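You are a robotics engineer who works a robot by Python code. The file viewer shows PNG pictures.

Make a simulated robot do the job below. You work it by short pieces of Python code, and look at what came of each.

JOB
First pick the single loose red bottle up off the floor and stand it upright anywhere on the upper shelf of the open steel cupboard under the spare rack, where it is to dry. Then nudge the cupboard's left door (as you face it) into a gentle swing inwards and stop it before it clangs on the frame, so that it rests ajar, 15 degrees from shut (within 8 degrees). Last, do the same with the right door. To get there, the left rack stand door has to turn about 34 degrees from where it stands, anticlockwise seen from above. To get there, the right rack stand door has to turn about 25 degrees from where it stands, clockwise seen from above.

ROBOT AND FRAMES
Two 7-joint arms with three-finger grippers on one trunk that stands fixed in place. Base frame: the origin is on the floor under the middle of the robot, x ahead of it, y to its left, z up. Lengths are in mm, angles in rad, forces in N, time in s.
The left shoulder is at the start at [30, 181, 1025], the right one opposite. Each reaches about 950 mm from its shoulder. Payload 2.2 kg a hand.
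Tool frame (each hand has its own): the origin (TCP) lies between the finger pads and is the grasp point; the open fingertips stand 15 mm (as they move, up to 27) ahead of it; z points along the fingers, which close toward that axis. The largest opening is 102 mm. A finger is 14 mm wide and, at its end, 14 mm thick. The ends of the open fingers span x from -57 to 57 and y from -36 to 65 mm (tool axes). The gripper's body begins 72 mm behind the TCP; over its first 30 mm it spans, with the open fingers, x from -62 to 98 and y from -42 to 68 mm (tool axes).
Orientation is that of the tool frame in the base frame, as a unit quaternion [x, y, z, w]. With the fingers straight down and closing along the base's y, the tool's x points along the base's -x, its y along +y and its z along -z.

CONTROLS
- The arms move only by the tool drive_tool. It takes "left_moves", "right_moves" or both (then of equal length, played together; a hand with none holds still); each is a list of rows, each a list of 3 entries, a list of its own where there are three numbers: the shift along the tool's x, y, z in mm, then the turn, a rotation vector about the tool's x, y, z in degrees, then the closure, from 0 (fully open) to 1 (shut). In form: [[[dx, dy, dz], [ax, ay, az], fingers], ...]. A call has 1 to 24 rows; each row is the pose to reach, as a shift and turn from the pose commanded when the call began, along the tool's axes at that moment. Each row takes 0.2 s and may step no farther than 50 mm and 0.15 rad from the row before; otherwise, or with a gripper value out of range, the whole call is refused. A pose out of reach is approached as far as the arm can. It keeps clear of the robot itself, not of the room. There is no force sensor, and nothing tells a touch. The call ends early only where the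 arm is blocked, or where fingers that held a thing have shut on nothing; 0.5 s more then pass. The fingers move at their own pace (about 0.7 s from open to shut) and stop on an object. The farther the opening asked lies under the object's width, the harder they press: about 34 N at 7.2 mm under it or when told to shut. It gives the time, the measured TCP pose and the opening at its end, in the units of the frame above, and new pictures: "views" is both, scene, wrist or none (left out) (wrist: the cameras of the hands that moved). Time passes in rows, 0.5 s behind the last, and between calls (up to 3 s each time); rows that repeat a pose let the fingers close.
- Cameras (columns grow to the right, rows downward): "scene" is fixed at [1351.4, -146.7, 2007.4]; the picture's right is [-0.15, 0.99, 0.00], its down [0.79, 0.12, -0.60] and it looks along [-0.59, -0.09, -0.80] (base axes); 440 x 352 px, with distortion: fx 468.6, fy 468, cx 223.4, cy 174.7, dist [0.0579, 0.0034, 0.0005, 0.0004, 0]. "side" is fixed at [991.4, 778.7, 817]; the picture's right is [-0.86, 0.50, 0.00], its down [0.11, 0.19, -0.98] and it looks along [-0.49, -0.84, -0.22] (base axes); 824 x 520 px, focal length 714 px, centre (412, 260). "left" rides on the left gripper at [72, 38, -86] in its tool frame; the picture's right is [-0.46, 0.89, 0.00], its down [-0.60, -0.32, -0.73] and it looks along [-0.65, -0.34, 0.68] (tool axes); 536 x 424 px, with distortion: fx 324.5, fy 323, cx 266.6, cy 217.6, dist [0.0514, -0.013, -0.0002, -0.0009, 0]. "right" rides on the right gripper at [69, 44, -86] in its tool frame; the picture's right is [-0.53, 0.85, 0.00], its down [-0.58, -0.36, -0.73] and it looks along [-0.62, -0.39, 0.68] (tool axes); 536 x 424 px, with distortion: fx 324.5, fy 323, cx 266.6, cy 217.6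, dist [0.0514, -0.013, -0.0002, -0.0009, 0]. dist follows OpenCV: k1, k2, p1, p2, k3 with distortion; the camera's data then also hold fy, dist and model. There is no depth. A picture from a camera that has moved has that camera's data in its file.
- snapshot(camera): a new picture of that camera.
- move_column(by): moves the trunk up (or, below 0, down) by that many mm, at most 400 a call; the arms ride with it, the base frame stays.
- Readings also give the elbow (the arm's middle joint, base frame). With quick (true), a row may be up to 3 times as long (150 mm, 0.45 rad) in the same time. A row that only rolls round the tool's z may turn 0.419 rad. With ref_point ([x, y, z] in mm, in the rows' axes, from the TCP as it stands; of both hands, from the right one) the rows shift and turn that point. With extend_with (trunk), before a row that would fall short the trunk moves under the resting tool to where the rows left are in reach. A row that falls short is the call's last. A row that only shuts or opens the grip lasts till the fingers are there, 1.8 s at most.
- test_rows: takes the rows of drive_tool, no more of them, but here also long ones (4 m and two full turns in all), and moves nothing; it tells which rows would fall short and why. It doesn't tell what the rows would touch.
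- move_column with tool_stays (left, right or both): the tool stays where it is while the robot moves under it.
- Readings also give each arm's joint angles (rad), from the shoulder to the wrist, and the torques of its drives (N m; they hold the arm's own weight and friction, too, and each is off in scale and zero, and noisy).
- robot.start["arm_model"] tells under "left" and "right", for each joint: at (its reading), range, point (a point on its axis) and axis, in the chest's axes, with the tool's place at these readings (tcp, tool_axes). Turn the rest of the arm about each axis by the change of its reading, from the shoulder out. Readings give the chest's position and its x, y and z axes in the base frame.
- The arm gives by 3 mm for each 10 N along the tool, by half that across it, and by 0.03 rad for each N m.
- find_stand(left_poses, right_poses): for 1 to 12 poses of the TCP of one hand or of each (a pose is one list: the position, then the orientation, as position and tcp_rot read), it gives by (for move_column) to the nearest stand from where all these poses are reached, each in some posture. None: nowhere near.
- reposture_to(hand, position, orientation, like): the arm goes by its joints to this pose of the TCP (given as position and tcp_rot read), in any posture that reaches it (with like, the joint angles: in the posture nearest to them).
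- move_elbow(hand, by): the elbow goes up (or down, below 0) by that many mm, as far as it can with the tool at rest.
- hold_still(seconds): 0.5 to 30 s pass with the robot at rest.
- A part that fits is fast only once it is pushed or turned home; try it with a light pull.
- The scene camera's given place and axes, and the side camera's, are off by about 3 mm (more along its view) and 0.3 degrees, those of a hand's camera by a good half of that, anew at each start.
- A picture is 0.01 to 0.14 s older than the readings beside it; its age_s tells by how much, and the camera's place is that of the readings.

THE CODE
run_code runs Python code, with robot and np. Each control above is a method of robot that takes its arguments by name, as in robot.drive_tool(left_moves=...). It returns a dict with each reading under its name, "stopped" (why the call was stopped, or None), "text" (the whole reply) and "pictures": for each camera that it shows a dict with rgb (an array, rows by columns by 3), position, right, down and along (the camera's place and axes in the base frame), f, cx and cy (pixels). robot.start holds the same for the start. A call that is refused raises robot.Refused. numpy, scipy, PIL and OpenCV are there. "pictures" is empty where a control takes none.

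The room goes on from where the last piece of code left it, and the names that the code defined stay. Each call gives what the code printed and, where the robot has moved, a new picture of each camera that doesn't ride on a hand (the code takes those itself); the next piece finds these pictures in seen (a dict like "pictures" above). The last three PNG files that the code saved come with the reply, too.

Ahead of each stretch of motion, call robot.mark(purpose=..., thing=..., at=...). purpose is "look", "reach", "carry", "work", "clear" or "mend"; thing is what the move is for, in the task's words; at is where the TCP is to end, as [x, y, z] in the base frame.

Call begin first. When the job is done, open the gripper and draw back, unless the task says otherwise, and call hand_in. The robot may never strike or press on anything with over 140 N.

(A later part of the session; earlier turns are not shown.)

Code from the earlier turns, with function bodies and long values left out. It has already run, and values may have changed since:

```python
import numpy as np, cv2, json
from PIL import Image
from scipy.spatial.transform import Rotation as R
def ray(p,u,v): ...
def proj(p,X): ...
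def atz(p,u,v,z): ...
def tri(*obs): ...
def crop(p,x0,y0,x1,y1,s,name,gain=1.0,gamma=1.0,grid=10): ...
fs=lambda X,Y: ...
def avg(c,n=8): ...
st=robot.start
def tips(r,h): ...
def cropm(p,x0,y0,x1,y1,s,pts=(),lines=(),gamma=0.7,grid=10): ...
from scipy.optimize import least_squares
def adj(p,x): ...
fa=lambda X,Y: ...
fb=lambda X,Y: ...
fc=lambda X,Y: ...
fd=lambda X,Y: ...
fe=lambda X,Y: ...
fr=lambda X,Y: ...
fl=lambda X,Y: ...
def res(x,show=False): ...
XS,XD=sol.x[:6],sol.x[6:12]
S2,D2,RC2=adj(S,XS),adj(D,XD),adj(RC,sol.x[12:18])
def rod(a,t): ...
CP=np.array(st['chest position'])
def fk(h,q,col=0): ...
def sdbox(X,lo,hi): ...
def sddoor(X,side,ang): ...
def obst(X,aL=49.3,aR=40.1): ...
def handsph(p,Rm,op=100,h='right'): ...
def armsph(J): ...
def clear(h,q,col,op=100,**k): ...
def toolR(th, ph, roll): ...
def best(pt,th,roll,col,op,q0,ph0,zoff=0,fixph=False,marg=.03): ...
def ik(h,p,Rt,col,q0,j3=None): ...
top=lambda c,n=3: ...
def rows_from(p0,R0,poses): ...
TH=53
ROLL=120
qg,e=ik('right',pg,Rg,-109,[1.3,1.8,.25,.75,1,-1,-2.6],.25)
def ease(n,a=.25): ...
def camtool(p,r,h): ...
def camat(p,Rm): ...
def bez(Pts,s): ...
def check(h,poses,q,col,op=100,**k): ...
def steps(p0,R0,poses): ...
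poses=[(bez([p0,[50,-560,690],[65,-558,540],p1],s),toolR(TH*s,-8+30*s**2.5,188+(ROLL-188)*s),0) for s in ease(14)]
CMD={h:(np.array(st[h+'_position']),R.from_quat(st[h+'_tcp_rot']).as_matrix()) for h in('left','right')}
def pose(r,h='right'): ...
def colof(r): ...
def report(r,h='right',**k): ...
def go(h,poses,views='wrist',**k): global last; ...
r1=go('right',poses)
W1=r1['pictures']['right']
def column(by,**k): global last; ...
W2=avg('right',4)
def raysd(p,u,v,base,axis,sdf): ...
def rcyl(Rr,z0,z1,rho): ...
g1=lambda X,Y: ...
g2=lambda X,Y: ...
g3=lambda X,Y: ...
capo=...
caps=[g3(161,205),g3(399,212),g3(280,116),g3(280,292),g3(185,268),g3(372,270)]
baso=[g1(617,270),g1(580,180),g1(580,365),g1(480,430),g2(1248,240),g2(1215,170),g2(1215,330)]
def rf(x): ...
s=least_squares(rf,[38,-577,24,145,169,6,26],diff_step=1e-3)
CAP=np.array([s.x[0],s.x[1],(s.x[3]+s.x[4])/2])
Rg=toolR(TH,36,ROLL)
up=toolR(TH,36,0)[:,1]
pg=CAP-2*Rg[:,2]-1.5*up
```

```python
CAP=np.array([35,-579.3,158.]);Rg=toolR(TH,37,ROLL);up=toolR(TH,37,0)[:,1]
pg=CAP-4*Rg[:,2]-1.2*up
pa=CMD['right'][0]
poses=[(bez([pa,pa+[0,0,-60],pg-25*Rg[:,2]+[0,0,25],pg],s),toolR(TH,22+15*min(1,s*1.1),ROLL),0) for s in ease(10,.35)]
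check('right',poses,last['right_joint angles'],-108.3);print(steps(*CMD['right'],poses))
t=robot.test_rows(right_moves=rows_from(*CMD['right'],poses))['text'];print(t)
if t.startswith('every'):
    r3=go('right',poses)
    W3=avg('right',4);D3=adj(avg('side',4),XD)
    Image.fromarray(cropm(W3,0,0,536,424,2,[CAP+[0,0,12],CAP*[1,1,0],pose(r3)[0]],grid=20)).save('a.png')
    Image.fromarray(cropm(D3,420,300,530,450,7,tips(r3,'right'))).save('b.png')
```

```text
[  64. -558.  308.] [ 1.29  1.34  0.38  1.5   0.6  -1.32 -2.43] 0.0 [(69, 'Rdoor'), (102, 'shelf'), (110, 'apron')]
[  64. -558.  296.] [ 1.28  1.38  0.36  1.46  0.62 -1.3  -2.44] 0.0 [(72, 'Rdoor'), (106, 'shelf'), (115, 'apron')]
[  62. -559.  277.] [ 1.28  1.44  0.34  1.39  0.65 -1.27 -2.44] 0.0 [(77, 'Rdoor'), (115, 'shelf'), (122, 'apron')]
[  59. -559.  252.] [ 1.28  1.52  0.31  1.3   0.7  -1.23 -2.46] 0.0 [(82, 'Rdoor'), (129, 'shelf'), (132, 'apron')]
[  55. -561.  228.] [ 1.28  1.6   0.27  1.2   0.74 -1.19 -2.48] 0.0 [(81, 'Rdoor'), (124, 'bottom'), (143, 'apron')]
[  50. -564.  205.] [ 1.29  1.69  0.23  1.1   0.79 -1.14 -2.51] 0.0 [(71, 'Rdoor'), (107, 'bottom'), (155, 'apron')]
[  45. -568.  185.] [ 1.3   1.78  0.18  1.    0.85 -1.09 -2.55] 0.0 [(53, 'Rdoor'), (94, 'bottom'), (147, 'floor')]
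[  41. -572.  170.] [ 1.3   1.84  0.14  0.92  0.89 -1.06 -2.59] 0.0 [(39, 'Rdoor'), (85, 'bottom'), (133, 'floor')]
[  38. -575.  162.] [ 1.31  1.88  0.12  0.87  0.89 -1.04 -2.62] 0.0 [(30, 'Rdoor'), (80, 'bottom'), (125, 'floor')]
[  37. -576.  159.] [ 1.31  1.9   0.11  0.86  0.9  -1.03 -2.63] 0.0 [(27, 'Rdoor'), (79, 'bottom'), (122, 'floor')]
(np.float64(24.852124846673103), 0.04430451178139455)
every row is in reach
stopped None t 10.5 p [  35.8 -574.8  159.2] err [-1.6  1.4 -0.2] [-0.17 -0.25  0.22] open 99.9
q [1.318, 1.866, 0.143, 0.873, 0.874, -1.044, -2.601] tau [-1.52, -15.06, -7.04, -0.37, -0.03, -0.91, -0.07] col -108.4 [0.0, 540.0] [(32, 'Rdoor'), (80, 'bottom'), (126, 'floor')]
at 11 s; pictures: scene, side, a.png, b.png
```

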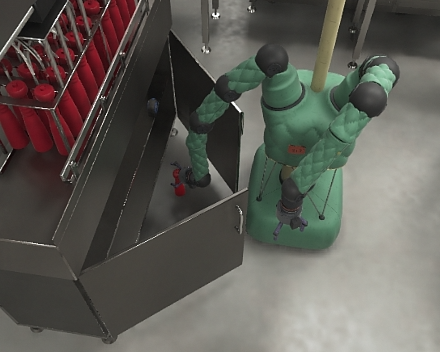

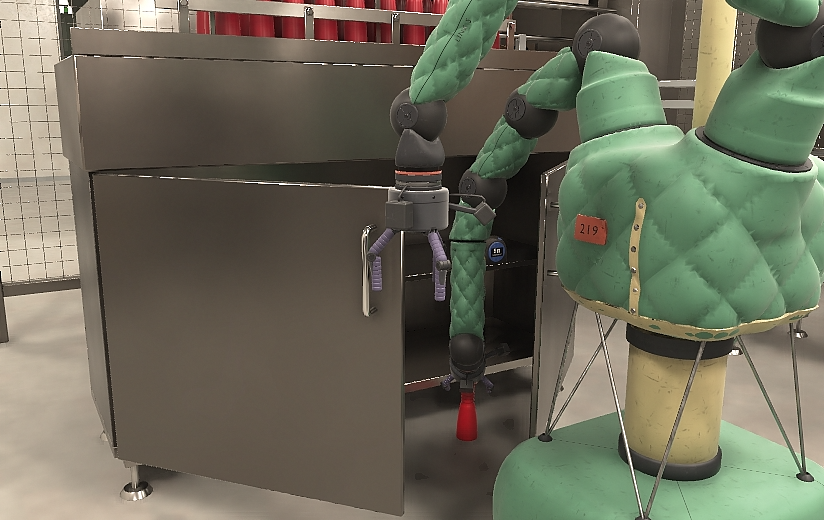

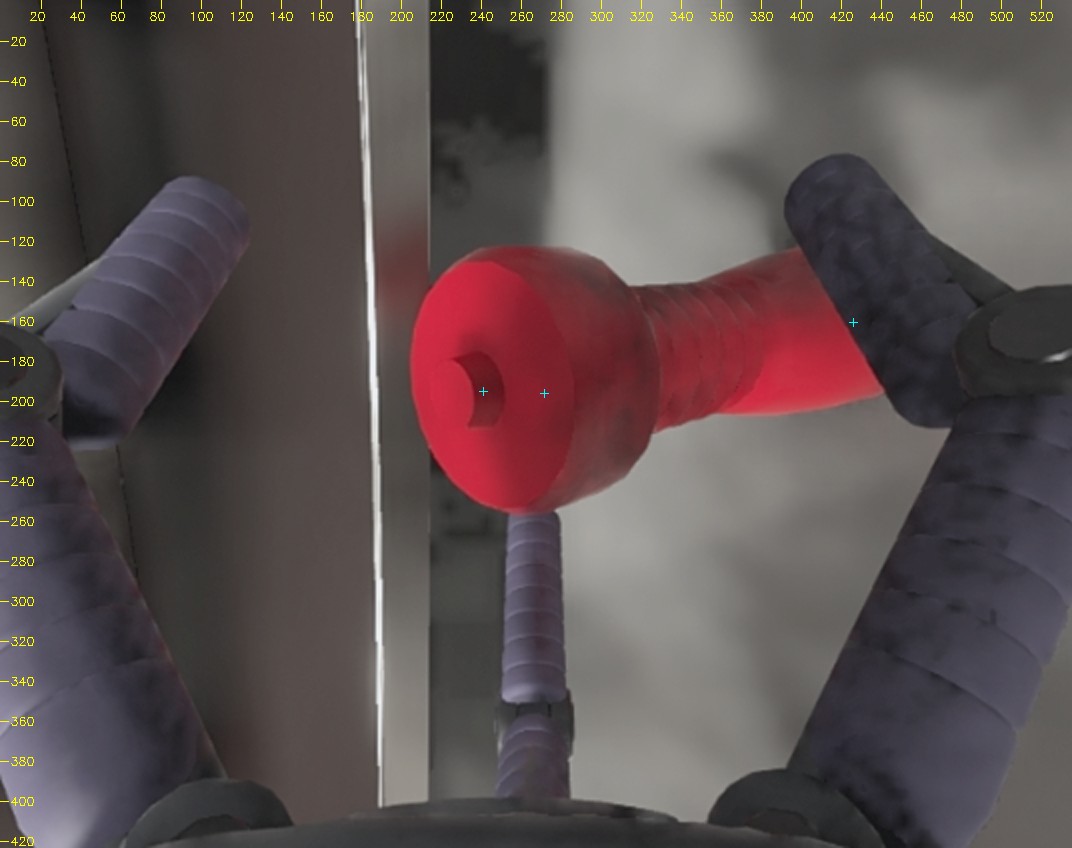

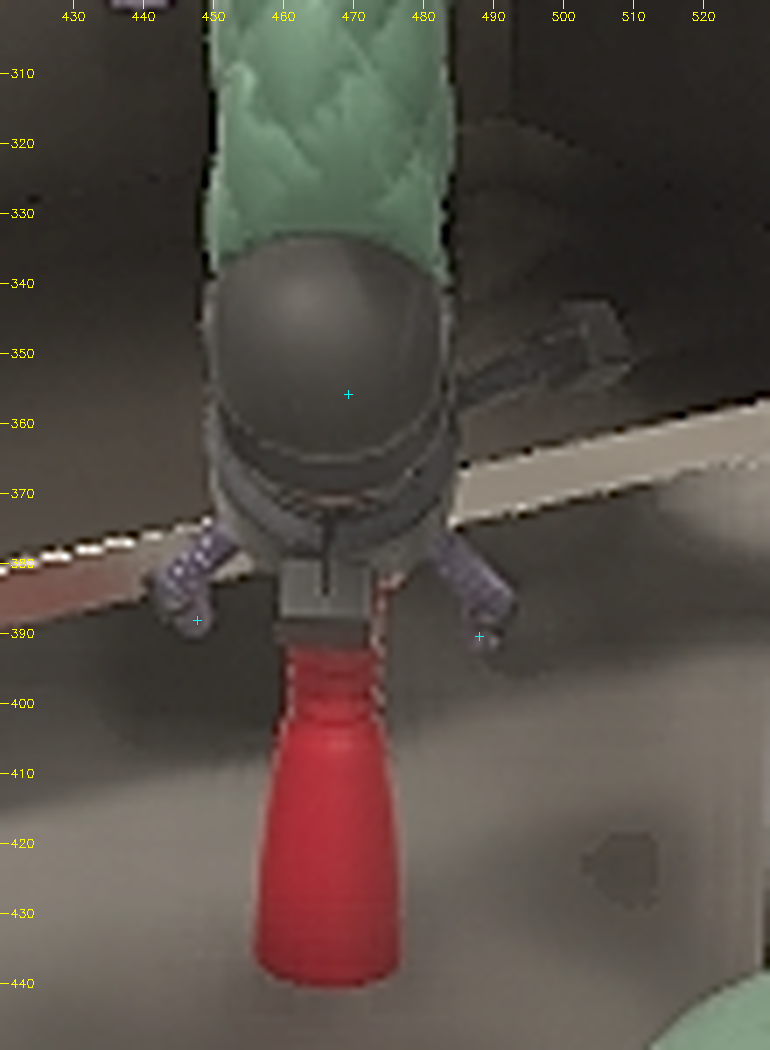

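```python
h3=lambda X,Y:(W3,X/2-.5,Y/2-.5)
cap3=[h3(410,365),h3(425,300),h3(470,254),h3(530,246),h3(575,248),h3(635,290),h3(660,370),h3(645,450),h3(610,486),h3(545,511),h3(480,502),h3(430,445)]
def rf(x):
    b=np.array([x[0],x[1],0]);a=np.array([0,0,1.])
    return [raysd(*o,b,a,rcyl(x[2],x[3],x[4],x[5]))/.4 for o in cap3]+[raysd(*o,b,a,rcyl(x[2],x[3],x[4],x[5]))/1.2 for o in capo[8:]]+[raysd(*o,b,a,rcyl(x[2],x[3],x[4],x[5]))/2.5 for o in caps]+[(x[5]-6)/2]
s=least_squares(rf,[35,-579,24,145,169,6],diff_step=1e-3);print(s.x.round(1),s.fun.round(1));CAPFIT=s.x
c=np.array([s.x[0],s.x[1],(s.x[3]+s.x[4])/2]);p,Rm=pose(r3);ct=Rm.T@(c-p);at=Rm.T@[0,0,1];print('cap in tool',ct.round(1))
for a in(90,210,330):
    d=np.array([np.cos(np.radians(a)),np.sin(np.radians(a)),0]);dr=d-(d@at)*at
    X=ct+(s.x[2]-s.x[5])*dr/np.linalg.norm(dr)+np.sign(d@at)*at*((s.x[4]-s.x[3])/2-s.x[5])+s.x[5]*d;print(a,(X@d).round(1),'lateral',(X@np.cross([0,0,1],d)).round(1),'z',X[2].round(1))
```

```text
[  34.6 -580.    24.3  145.6  170.7    6.1] [ 0.7 -0.3 -0.7 -0.1  0.4  0.7 -0.8  0.1  0.1 -0.2 -0.1  0.   0.   0.2
  0.  -0.1  0.2  0.3  0.2 -0.1 -0.2  0.1 -0.4  0.4 -0.8  0.1 -0.1  0.1
  0.1]
cap in tool [ 0.8 -2.9  4.6]
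90 22.4 lateral -1.9 z 3.6
210 26.1 lateral 3.9 z 3.7
330 24.3 lateral -2.0 z 15.2
at 11 s; pictures: none, as the robot has not moved
```

```python
pg2=pg+Rg@np.array([-1.1,-1.9,1.0])
r4=go('right',[(pg2,Rg,g) for g in(.25,.42,.52,.62,.72)])
W4=avg('right',3);D4=adj(avg('side',3),XD)
Image.fromarray(cropm(W4,0,0,536,424,2,[[34.6,-580,170.7],[34.6,-580,0]],grid=20)).save('a.png')
Image.fromarray(np.hstack([cropm(D3,430,340,510,450,7),cropm(D4,430,340,510,450,7)])).save('b.png')
```

```text
stopped None t 12.6 p [  36.9 -577.8  160.5] err [-1.7  0.3  1.7] [ 0.14  0.1  -0.13] open 45.8
q [1.314, 1.871, 0.136, 0.864, 0.892, -1.035, -2.618] tau [-1.69, -15.6, -7.01, -0.31, -0.08, -1.04, -0.06] col -108.4 [0.0, 540.0] [(32, 'Rdoor'), (81, 'bottom'), (131, 'floor')]
at 13 s; pictures: scene, side, a.png, b.png
```

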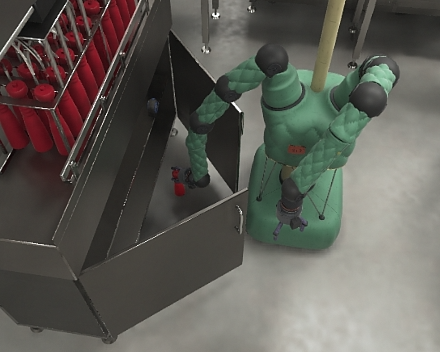

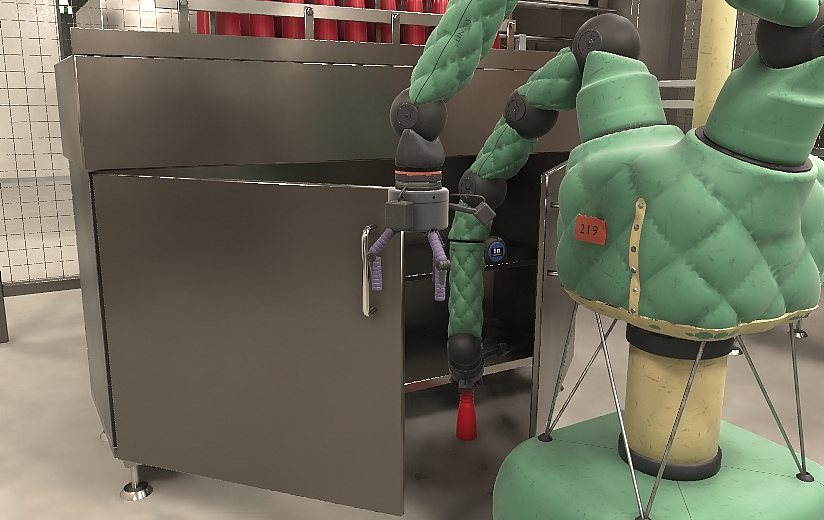

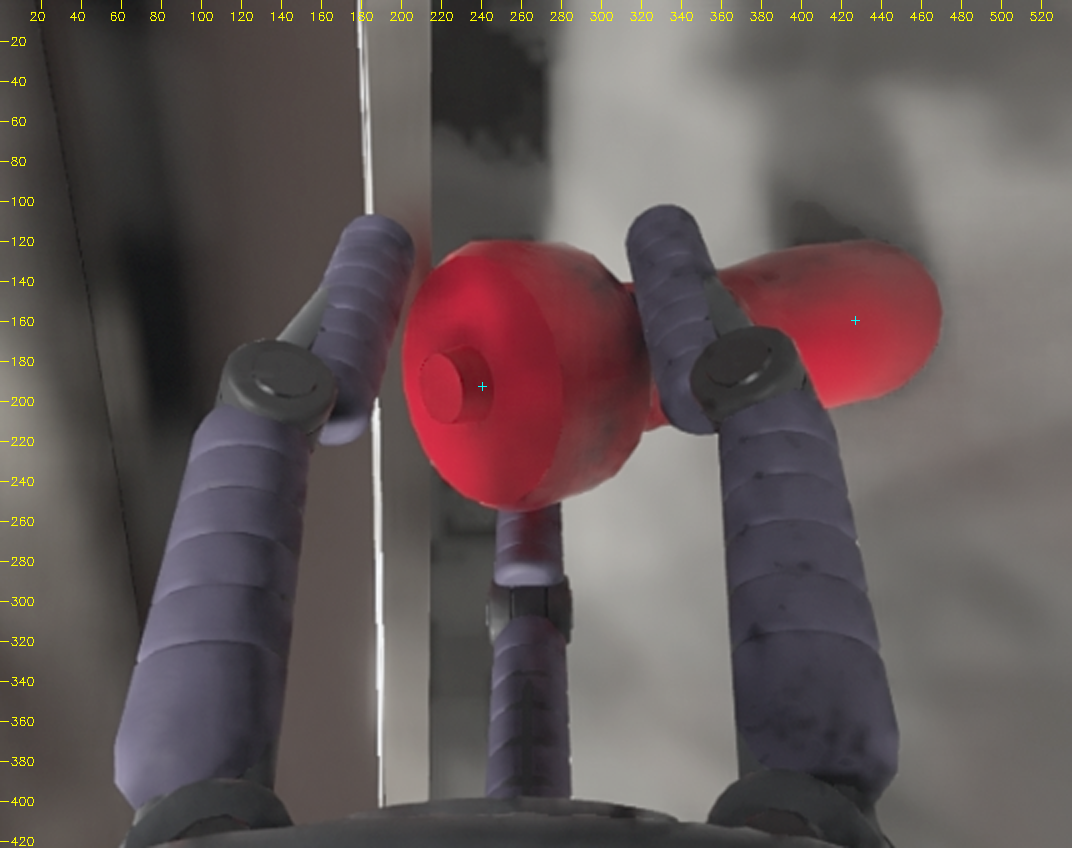

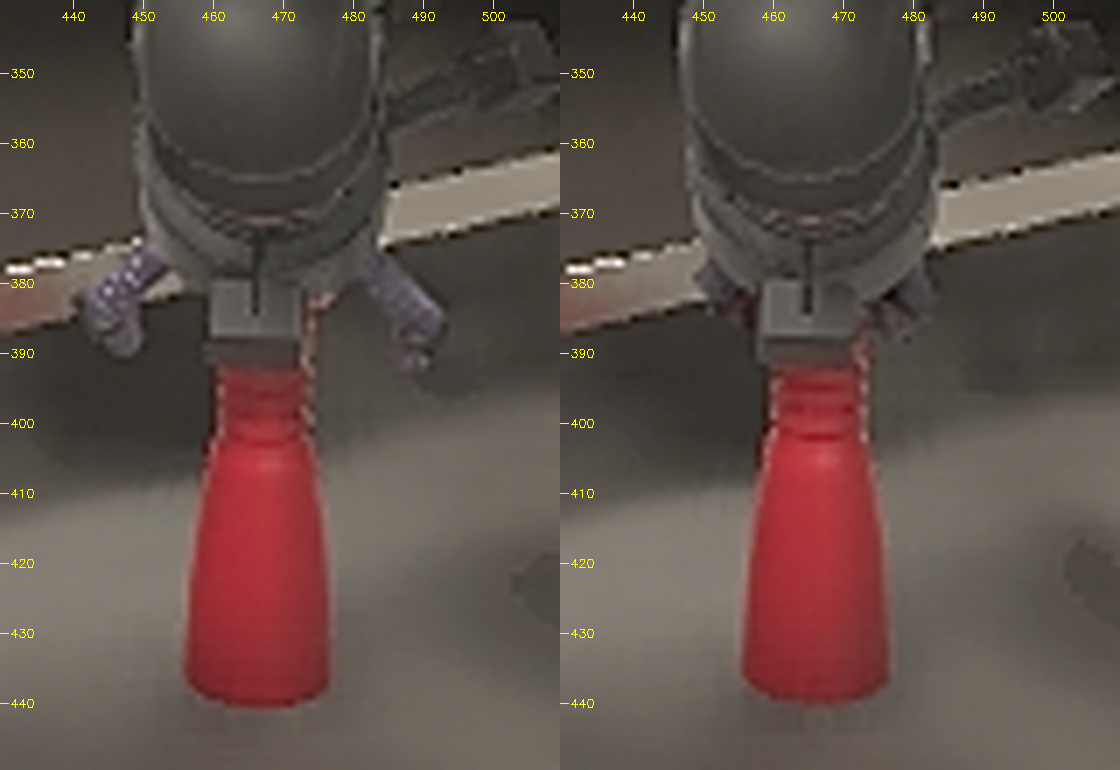

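```python
def plane(p,a,b):
    o,d1=ray(p,*a);o,d2=ray(p,*b);n=np.cross(d1,d2);return o,n/np.linalg.norm(n)
o1,n1=plane(W1,(143.5,10),(126,370));o2,n2=plane(RC2,(188.5,.5),(334.5,212))
for x in(0,50,150):
    A=np.array([n1[1:],n2[1:]]);print('shelf edge',x,np.linalg.solve(A,[n1@o1-n1[0]*x,n2@o2-n2[0]*x]).round(1))
GR=.72
p5=np.array([40,-635,570.])
poses=[(bez([pg2,pg2+[0,0,200],[40,-585,555],p5],s),toolR(TH,37-32*max(0,(s-.25)/.75)**1.6,ROLL),GR) for s in ease(17,.3)]
check('right',poses,last['right_joint angles'],-108.3,46);print(steps(*CMD['right'],poses))
print(robot.test_rows(right_moves=rows_from(*CMD['right'],poses))['text'],proj(D2,[[40,-748,400],[40,-748,570]]))
```

```text
shelf edge 0 [-701.8  400.6]
shelf edge 50 [-701.6  401. ]
shelf edge 150 [-701.2  401.7]
[  39. -578.  164.] [ 1.31  1.87  0.13  0.86  0.9  -1.04 -2.62] 0.0 [(32, 'Rdoor'), (81, 'bottom'), (132, 'floor')]
[  39. -578.  179.] [ 1.31  1.8   0.17  0.94  0.88 -1.06 -2.59] 0.0 [(47, 'Rdoor'), (85, 'bottom'), (147, 'floor')]
[  39. -578.  203.] [ 1.3   1.7   0.21  1.05  0.87 -1.1  -2.54] 0.0 [(69, 'Rdoor'), (96, 'bottom'), (153, 'apron')]
[  39. -579.  237.] [ 1.3   1.57  0.26  1.19  0.85 -1.14 -2.49] 0.0 [(87, 'Rdoor'), (118, 'bottom'), (132, 'apron')]
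[  39. -579.  281.] [ 1.29  1.42  0.31  1.35  0.84 -1.17 -2.45] 0.0 [(88, 'Rdoor'), (114, 'apron'), (122, 'shelf')]
[  39. -581.  328.] [ 1.28  1.27  0.34  1.5   0.83 -1.2  -2.42] 0.0 [(89, 'Rdoor'), (95, 'shelf'), (98, 'apron')]
[  39. -583.  373.] [ 1.27  1.14  0.37  1.64  0.81 -1.23 -2.4 ] 0.0 [(85, 'shelf'), (88, 'apron'), (90, 'Rdoor')]
[  39. -586.  414.] [ 1.28  1.02  0.39  1.77  0.76 -1.25 -2.4 ] 0.0 [(82, 'apron'), (86, 'shelf'), (91, 'Rdoor')]
[  39. -590.  453.] [ 1.29  0.91  0.4   1.88  0.71 -1.27 -2.41] 0.0 [(83, 'apron'), (92, 'shelf'), (93, 'Rdoor')]
[  40. -595.  487.] [ 1.3   0.81  0.4   1.97  0.64 -1.28 -2.43] 0.0 [(87, 'apron'), (93, 'Rdoor'), (96, 'rack')]
[  40. -602.  516.] [ 1.33  0.73  0.4   2.05  0.56 -1.28 -2.46] 0.0 [(87, 'Rdoor'), (92, 'apron'), (98, 'rack')]
[  40. -609.  539.] [ 1.37  0.66  0.39  2.11  0.46 -1.28 -2.5 ] 0.0 [(80, 'Rdoor'), (96, 'apron'), (101, 'rack')]
[  40. -617.  555.] [ 1.41  0.61  0.38  2.15  0.36 -1.26 -2.54] 0.0 [(75, 'Rdoor'), (91, 'apron'), (105, 'rack')]
[  40. -625.  564.] [ 1.44  0.58  0.37  2.16  0.28 -1.25 -2.56] 0.0 [(73, 'Rdoor'), (80, 'apron'), (107, 'rack')]
[  40. -630.  568.] [ 1.47  0.57  0.36  2.17  0.21 -1.24 -2.58] 0.0 [(71, 'Rdoor'), (74, 'apron'), (108, 'rack')]
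[  40. -634.  570.] [ 1.48  0.57  0.36  2.17  0.17 -1.23 -2.59] 0.0 [(71, 'Rdoor'), (71, 'apron'), (108, 'rack')]
[  40. -635.  570.] [ 1.49  0.57  0.36  2.17  0.16 -1.22 -2.6 ] 0.0 [(70, 'Rdoor'), (70, 'apron'), (108, 'rack')]
(np.float64(47.13624289795519), 0.07862394302694754)
every row is in reach [[430.81269365 266.97321044]
 [431.61119729 201.56377574]]
at 13 s; pictures: scene, side
```

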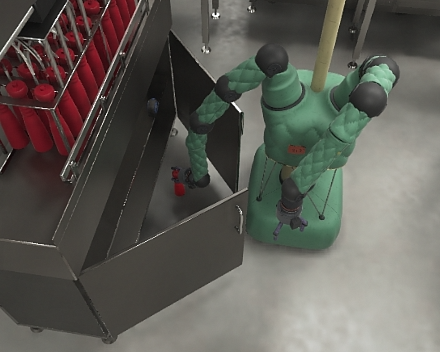

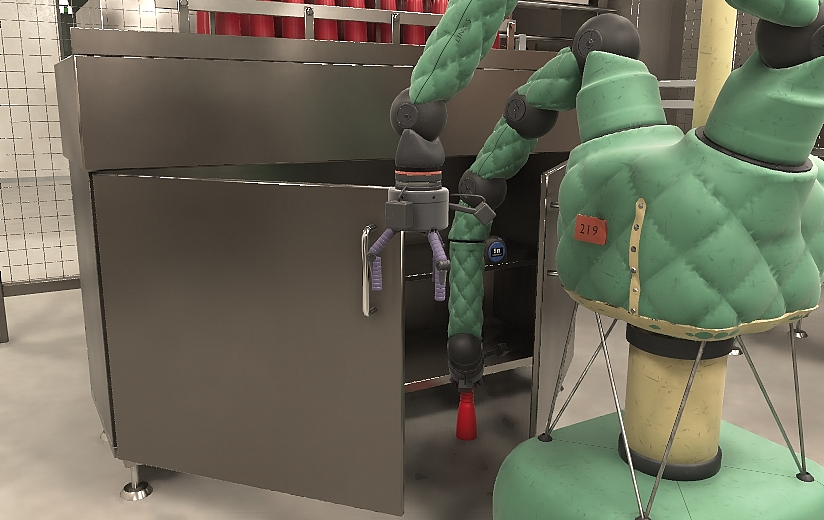

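```python
p5=np.array([68,-640,571.])
poses=[(bez([pg2,pg2+[0,0,200],[55,-585,558],p5],s),toolR(TH,37-34*max(0,(s-.25)/.75)**1.6,ROLL),GR) for s in ease(17,.3)]
print(steps(*CMD['right'],poses))
robot.mark(purpose='carry',thing='loose red bottle',at=[75,-745,561])
r5=go('right',poses)
W5=avg('right',3);D5=adj(avg('side',3),XD)
Image.fromarray(cropm(W5,0,0,536,424,2,[],[np.linspace([30,-702,401],[700,-702,401],20),np.linspace([100,-664,690],[700,-664,690],20)],grid=20)).save('a.png')
Image.fromarray(cropm(D5,390,130,550,310,6)).save('b.png')
def redmask(p):
    a=p['rgb'].astype(float);return (a[...,0]>1.25*a[...,1]+6)&(a[...,0]>1.2*a[...,2]+4)
Image.fromarray((np.dstack([redmask(W4),redmask(W5),redmask(W3)])*255).astype(np.uint8)).resize((1072,848)).save('c.png')
```

```text
(np.float64(47.42006665353491), 0.08353793946613186)
stopped None t 16.5 p [  66.6 -638.3  572.9] err [-1.4  1.7  1.9] [-0.19  0.11 -0.14] open 45.8
q [1.433, 0.553, 0.353, 2.168, 0.188, -1.213, -2.611] tau [-0.47, -18.55, -9.86, 1.04, -0.1, -1.02, -0.08] col -108.4 [0.0, 540.0] [(64, 'apron'), (85, 'Rdoor'), (111, 'rack')]
at 17 s; pictures: scene, side, a.png, b.png, c.png
```

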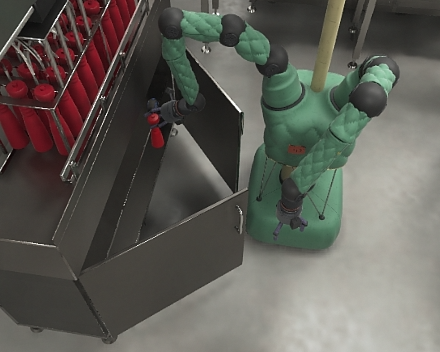

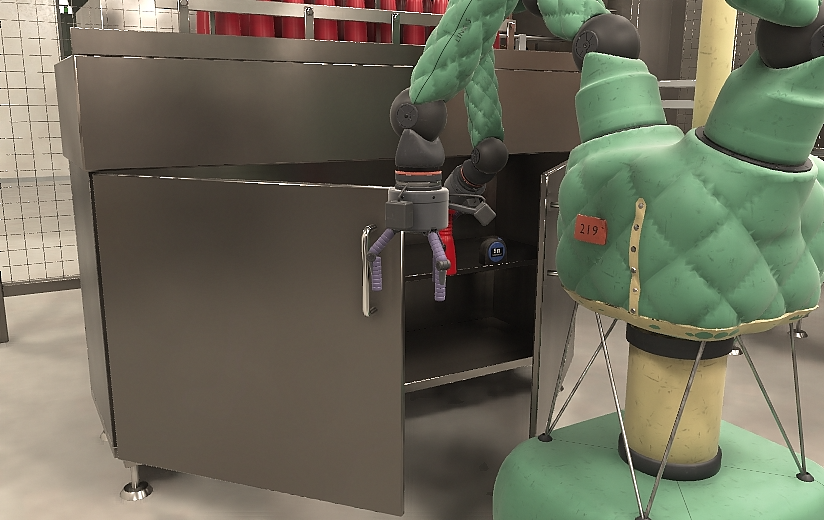

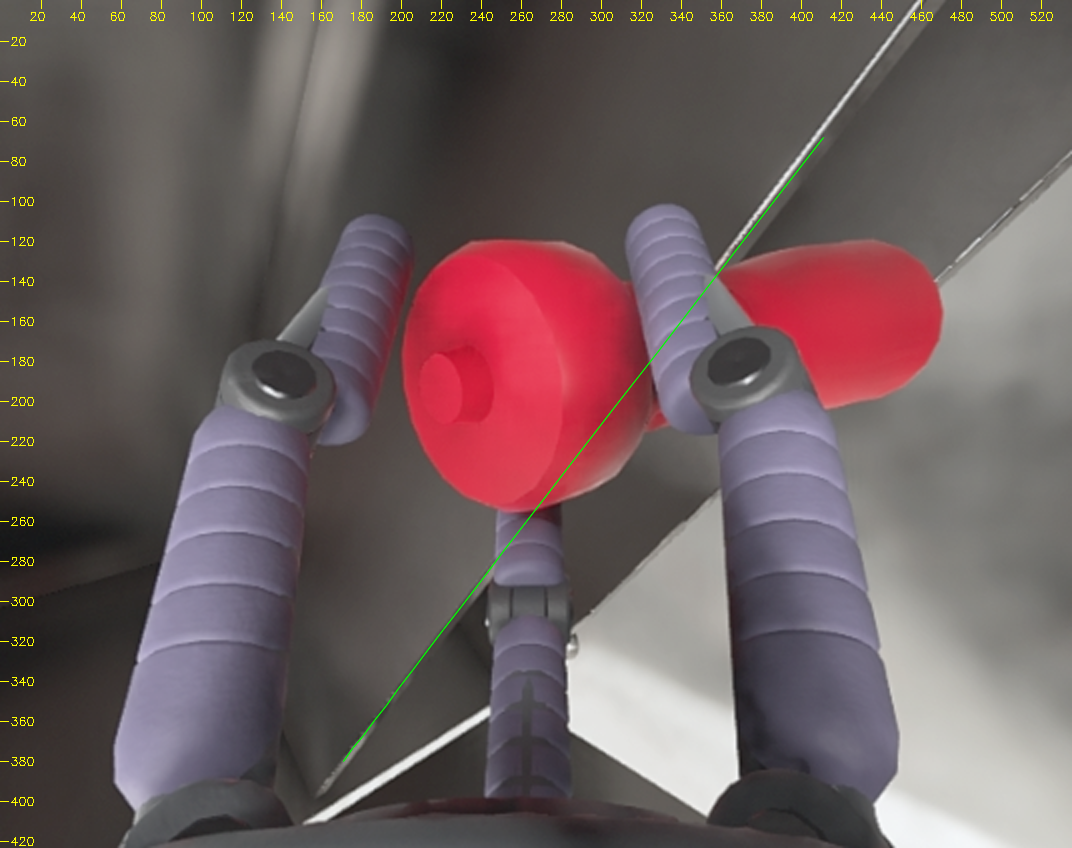

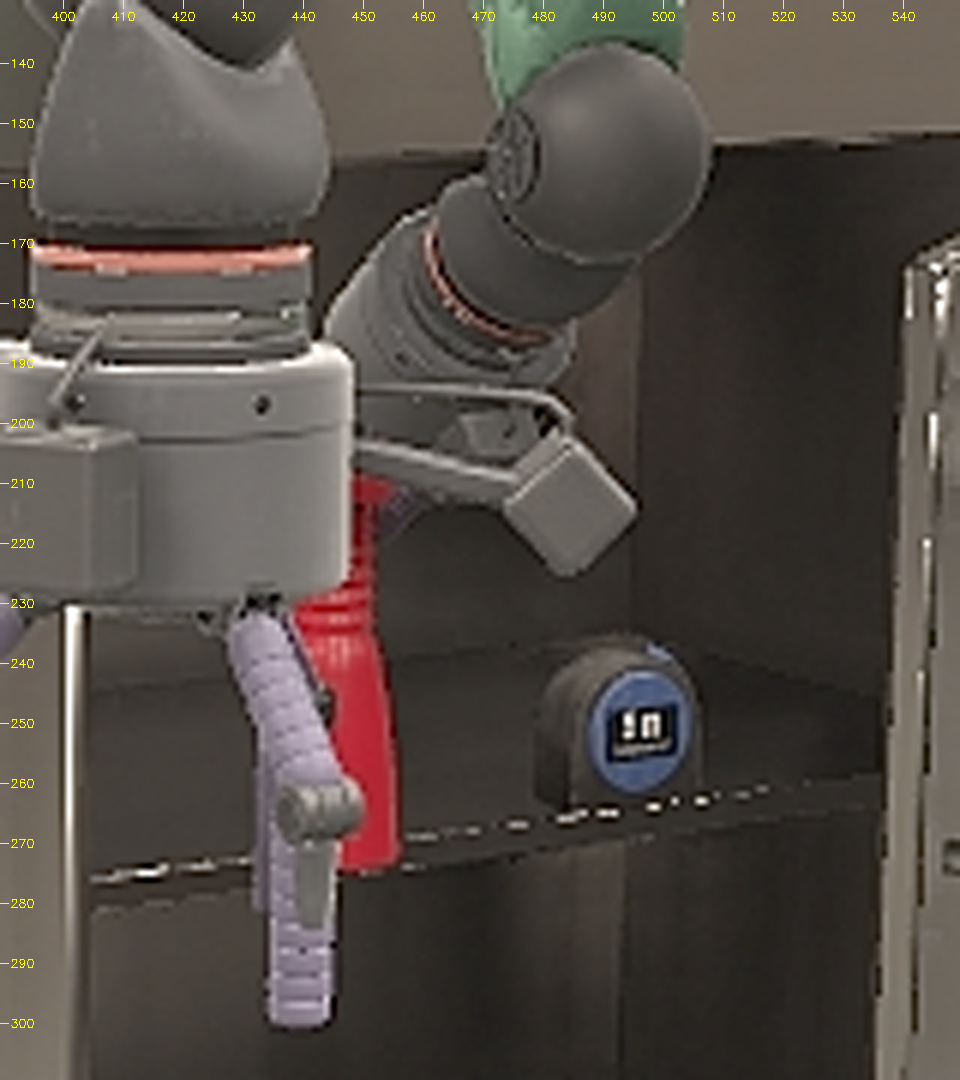

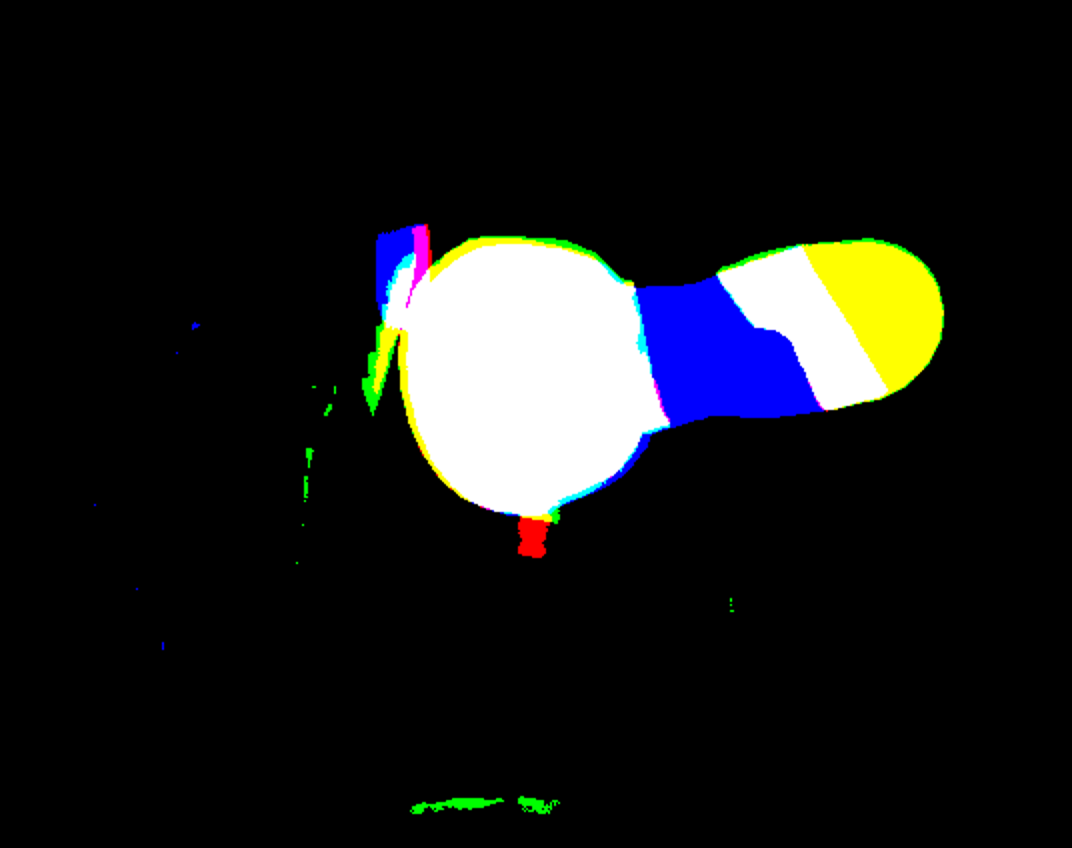

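```python
p6=np.array([75,-746,558.]);R6=toolR(TH,0,ROLL)
poses=[(bez([p5,p5+[3,-60,-2],p6+[0,0,12],p6+[0,0,8],p6],s),toolR(TH,3*(1-s),ROLL),GR) for s in ease(10,.3)]
q=last['right_joint angles'];mins=[]
for p,Rm,g in poses:
    q,e=ik('right',p+[-1.5,1.5,1.8],Rm,-108.4,q);c=top(clear('right',q,-108.4,46));mins.append(c[0][0]);print(p.round(1),c)
if min(mins)>=6:
    r6=go('right',poses)
    W6=avg('right',3);D6=adj(avg('side',3),XD)
    Image.fromarray(cropm(W6,0,0,536,424,2,[],[np.linspace([30,-702,401],[700,-702,401],20)],grid=20)).save('a.png')
    Image.fromarray(cropm(D6,390,130,550,310,6)).save('b.png')
    Image.fromarray((np.dstack([redmask(W5),redmask(W6),redmask(W6)])*255).astype(np.uint8)).resize((1072,848)).save('c.png')
```

```text
[  68.3 -645.7  570.8] [(60, 'apron'), (90, 'Rdoor'), (108, 'rack')]
[  69.2 -662.   570.4] [(45, 'apron'), (102, 'rack'), (103, 'Rdoor')]
[  70.7 -686.5  569.8] [(24, 'apron'), (93, 'rack'), (113, 'rack2')]
[  72.3 -710.5  569.1] [(11, 'apron'), (84, 'rack'), (104, 'rack2')]
[  73.6 -727.9  568.1] [(11, 'apron'), (77, 'rack'), (97, 'rack2')]
[  74.4 -738.9  566.3] [(12, 'apron'), (73, 'rack'), (93, 'rack2')]
[  74.9 -744.4  563.7] [(14, 'apron'), (70, 'rack'), (90, 'rack2')]
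[  75.  -745.8  560.8] [(17, 'apron'), (69, 'rack'), (89, 'rack2')]
[  75.  -746.   558.7] [(19, 'apron'), (68, 'rack'), (88, 'rack2')]
[  75. -746.  558.] [(20, 'apron'), (68, 'rack'), (88, 'rack2')]
stopped None t 18.8 p [  73.  -747.3  558.6] err [-2.  -1.3  0.6] [-0.    0.01 -0.23] open 45.8
q [1.473, 0.639, 0.241, 1.915, 0.122, -0.93, -2.656] tau [-1.12, -20.84, -11.86, -1.54, -0.09, -0.97, -0.09] col -108.4 [0.0, 540.0] [(17, 'apron'), (69, 'rack'), (89, 'rack2')]
at 19 s; pictures: scene, side, a.png, b.png, c.png
```

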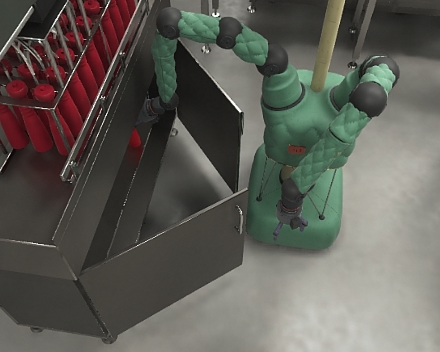

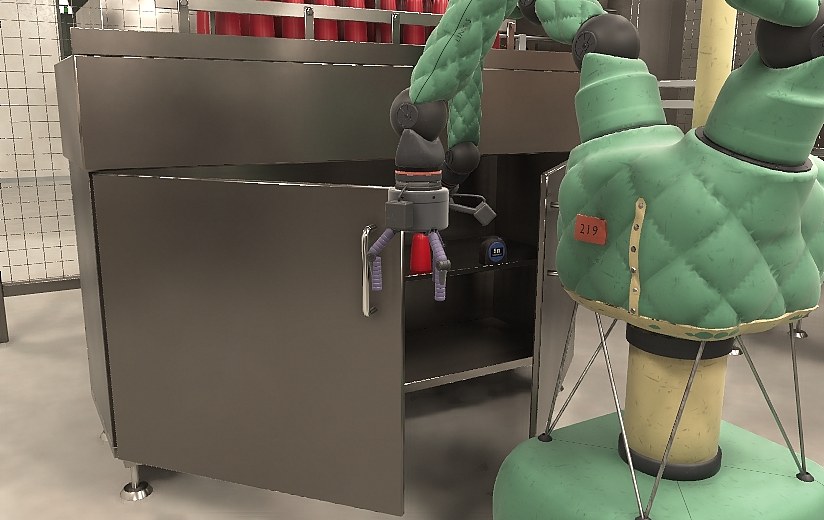

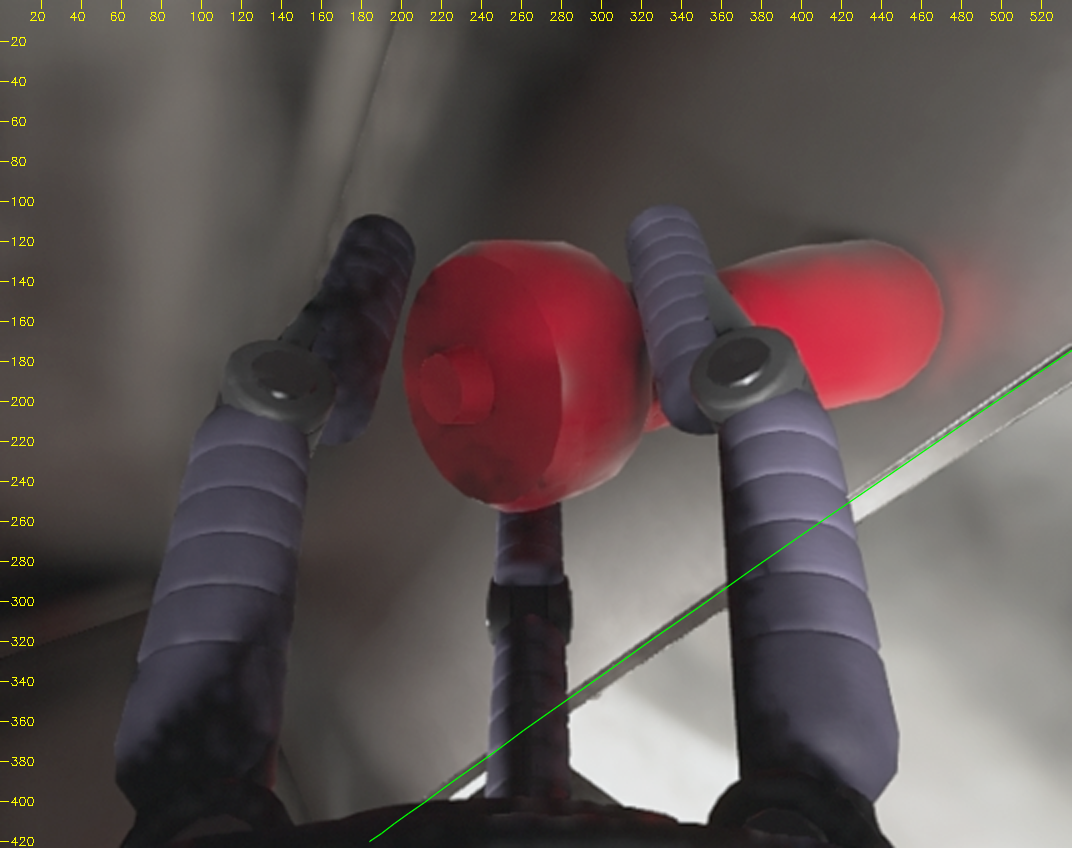

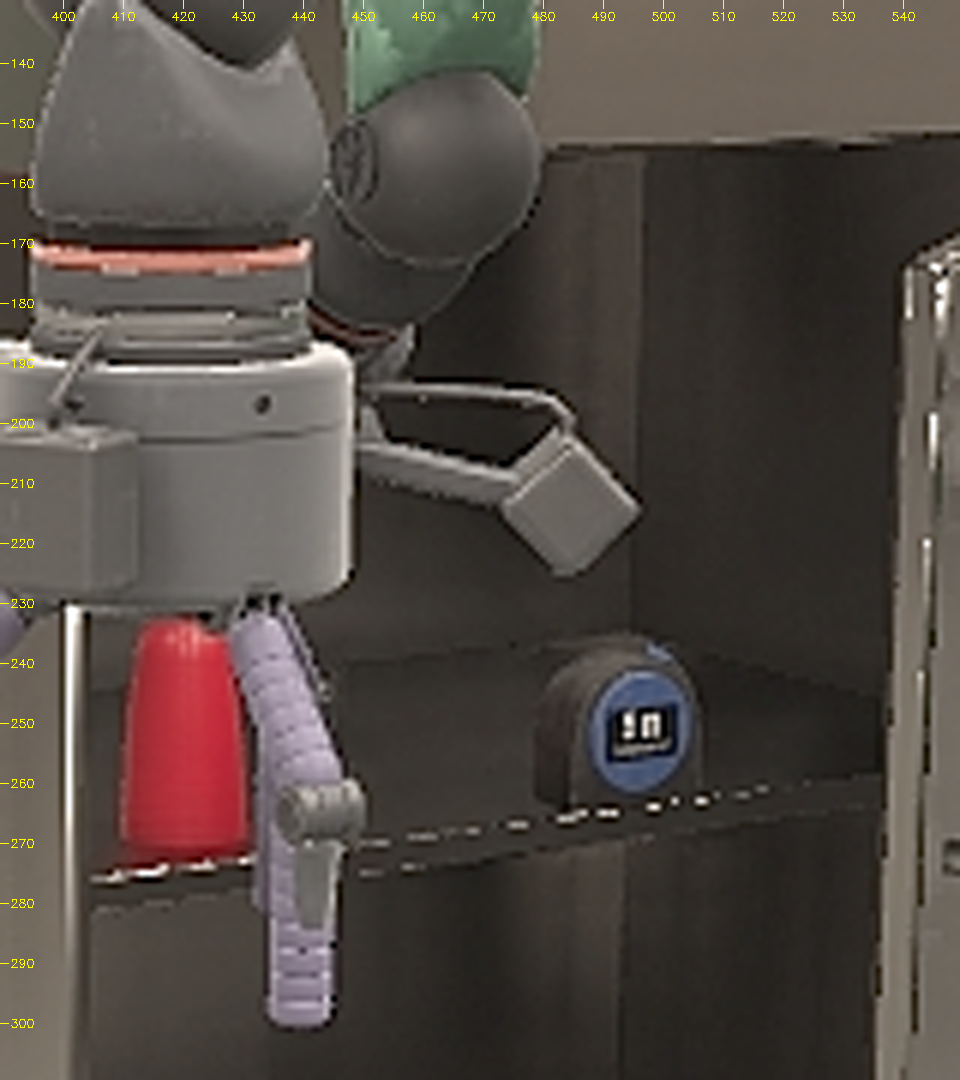

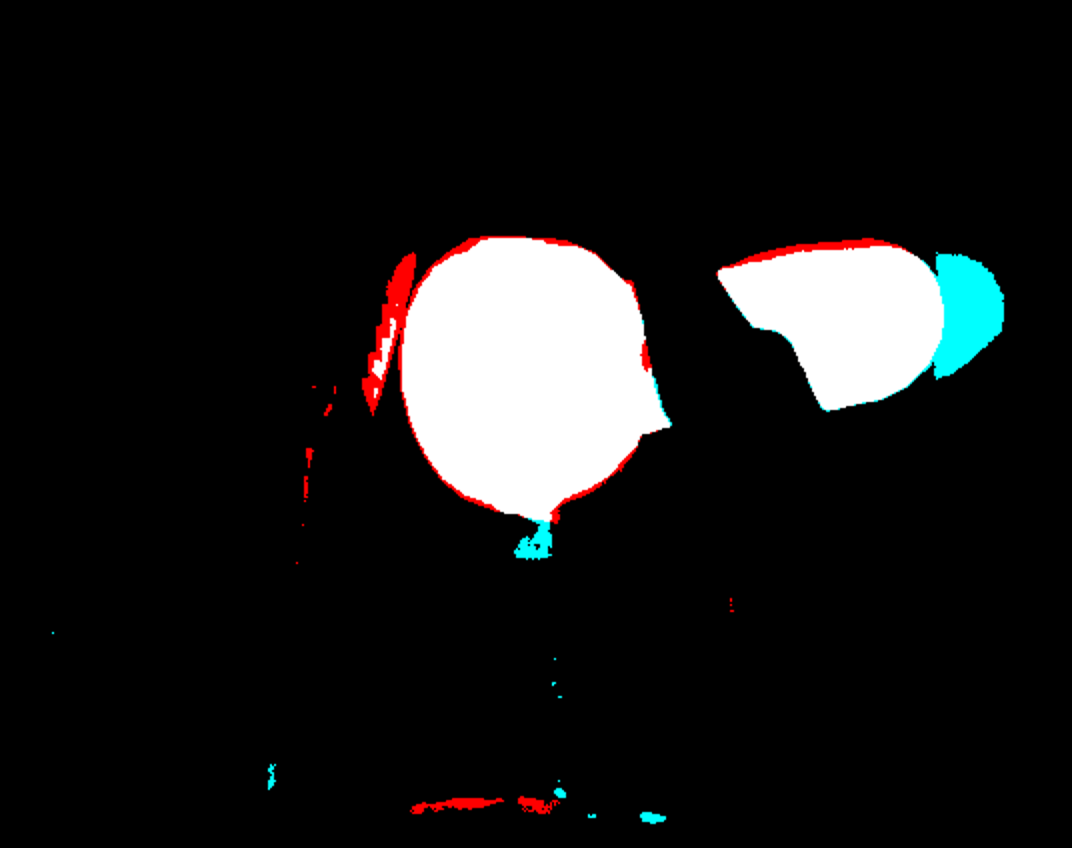

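```python
HL=np.array([832,-674.]);HR=np.array([-388,-674.])
def doorpose(side,ang,r,d,z):
    # d: the door's mid-plane lies d outward of the hand's axis
    a=np.radians(ang);s=1 if side=='R' else -1;H=HR if side=='R' else HL
    u=np.array([s*np.cos(a),np.sin(a)]);n=np.array([-s*np.sin(a),np.cos(a)])
    return np.r_[H+r*u-d*n,z],(toolR(0,ang,120) if side=='L' else toolR(0,-ang,180))
def resample(f,n,a=.25,w=250):
    S_=np.linspace(0,1,401);Q=[f(s) for s in S_]
    L=np.r_[0,np.cumsum([np.hypot(np.linalg.norm(b[0]-a_[0]),w*R.from_matrix(a_[1].T@b[1]).magnitude()) for a_,b in zip(Q,Q[1:])])]
    return [f(np.interp(s*L[-1],L,S_)) for s in ease(n,a)]
sm=lambda s,a,b:(lambda t:t*t*(3-2*t))(np.clip((s-a)/(b-a),0,1))
p7=p6+[0,0,-1.5]
pL,RL=doorpose('L',49.3,510,-12,722);print(pL)
pm=p7+[0,75,0]
def f(s):
    if s<.12:p=p7+(pm-p7)*s/.12
    else:p=bez([pm,pm+[0,130,0],[220,-470,740],pL+[-90,-75,55],pL+[0,0,35],pL],(s-.12)/.88)
    return p,toolR(TH*(1-sm(s,.17,.8)),49.3*sm(s,.25,.9),ROLL),0
posesA=resample(f,21,.17)
check('right',posesA,last['right_joint angles'],-108.4);print(steps(p7,R6,posesA))
print(robot.test_rows(right_moves=rows_from(*CMD['right'],posesA))['text'])
```

```text
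[ 508.52742608 -279.52630769  722.        ]
[  75. -739.  556.] [ 1.46  0.65  0.25  1.91  0.12 -0.95 -2.66] 0.0 [(23, 'apron'), (70, 'rack'), (90, 'rack2')]
[  75. -719.  556.] [ 1.46  0.64  0.27  1.96  0.13 -1.   -2.65] 0.0 [(25, 'apron'), (77, 'rack'), (97, 'rack2')]
[  75. -686.  556.] [ 1.45  0.61  0.32  2.03  0.13 -1.09 -2.64] 0.0 [(33, 'apron'), (90, 'rack'), (110, 'rack2')]
[  78. -642.  560.] [ 1.43  0.59  0.37  2.12  0.15 -1.21 -2.63] 0.0 [(50, 'apron'), (86, 'Rdoor'), (106, 'rack')]
[  94. -601.  577.] [ 1.36  0.53  0.41  2.22  0.21 -1.27 -2.61] 0.0 [(55, 'apron'), (71, 'Rdoor'), (120, 'rack')]
[ 116. -568.  599.] [ 1.25  0.45  0.41  2.32  0.32 -1.23 -2.61] 0.0 [(66, 'apron'), (80, 'Rdoor'), (142, 'rack')]
[ 141. -541.  620.] [ 1.1   0.37  0.37  2.4   0.49 -1.13 -2.61] 0.0 [(75, 'apron'), (106, 'Rdoor'), (170, 'rack')]
[ 168. -517.  641.] [ 0.95  0.3   0.31  2.45  0.71 -1.   -2.65] 0.0 [(91, 'apron'), (136, 'Rdoor'), (199, 'rack')]
[ 196. -494.  660.] [ 0.81  0.25  0.23  2.48  0.96 -0.86 -2.74] 0.0 [(109, 'apron'), (149, 'Rdoor'), (216, 'rack')]
[ 224. -473.  678.] [ 0.69  0.23  0.15  2.47  1.24 -0.76 -2.88] 0.0 [(129, 'apron'), (151, 'Rdoor'), (217, 'rack')]
[ 253. -453.  694.] [ 0.59  0.35 -0.14  2.57  1.5  -0.71 -3.  ] 2.0 [(149, 'apron'), (158, 'Rdoor'), (204, 'Ldoor')]
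[ 282. -433.  708.] [ 0.51  0.37 -0.2   2.56  1.66 -0.69 -3.  ] 13.8 [(172, 'Rdoor'), (172, 'apron'), (179, 'Ldoor')]
[ 312. -414.  720.] [ 0.43  0.37 -0.2   2.51  1.82 -0.68 -3.  ] 23.1 [(153, 'Ldoor'), (190, 'Rdoor'), (195, 'apron')]
[ 342. -394.  731.] [ 0.37  0.37 -0.2   2.45  1.96 -0.67 -3.  ] 29.4 [(130, 'Ldoor'), (199, 'Rdoor'), (219, 'apron')]
[ 373. -374.  740.] [ 0.31  0.38 -0.2   2.39  2.11 -0.66 -3.  ] 32.3 [(101, 'Ldoor'), (199, 'Rdoor'), (242, 'apron')]
[ 405. -353.  746.] [ 0.26  0.41 -0.2   2.31  2.24 -0.66 -3.  ] 31.5 [(75, 'Ldoor'), (199, 'Rdoor'), (266, 'apron')]
[ 438. -331.  749.] [ 0.22  0.45 -0.2   2.23  2.37 -0.67 -3.  ] 26.8 [(50, 'Ldoor'), (199, 'Rdoor'), (290, 'apron')]
[ 470. -308.  748.] [ 0.18  0.52 -0.2   2.12  2.48 -0.71 -3.  ] 18.2 [(38, 'Ldoor'), (199, 'Rdoor'), (312, 'apron')]
[ 495. -290.  740.] [ 0.15  0.59 -0.2   2.03  2.54 -0.73 -3.  ] 11.9 [(36, 'Ldoor'), (199, 'Rdoor'), (326, 'rack2')]
[ 507. -281.  728.] [ 0.15  0.63 -0.2   2.    2.55 -0.73 -3.  ] 9.6 [(35, 'Ldoor'), (199, 'Rdoor'), (330, 'rack2')]
[ 509. -280.  722.] [ 0.15  0.65 -0.2   1.99  2.55 -0.72 -3.  ] 8.8 [(33, 'Ldoor'), (199, 'Rdoor'), (329, 'rack2')]
(np.float64(46.58467538246336), 0.11354483418025065)
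right hand would fall short: row 12, 13, 14, 15, 16, 17, 18, 19, 20, 21 (row 12: joint 4, 7 at its end (1 is at the shoulder); short by 39.0 mm and 0.105 rad; another posture of the arm reaches the last pose; with extend_with the robot looks for a place from which the rows are in reach)
at 19 s; pictures: scene, side
```

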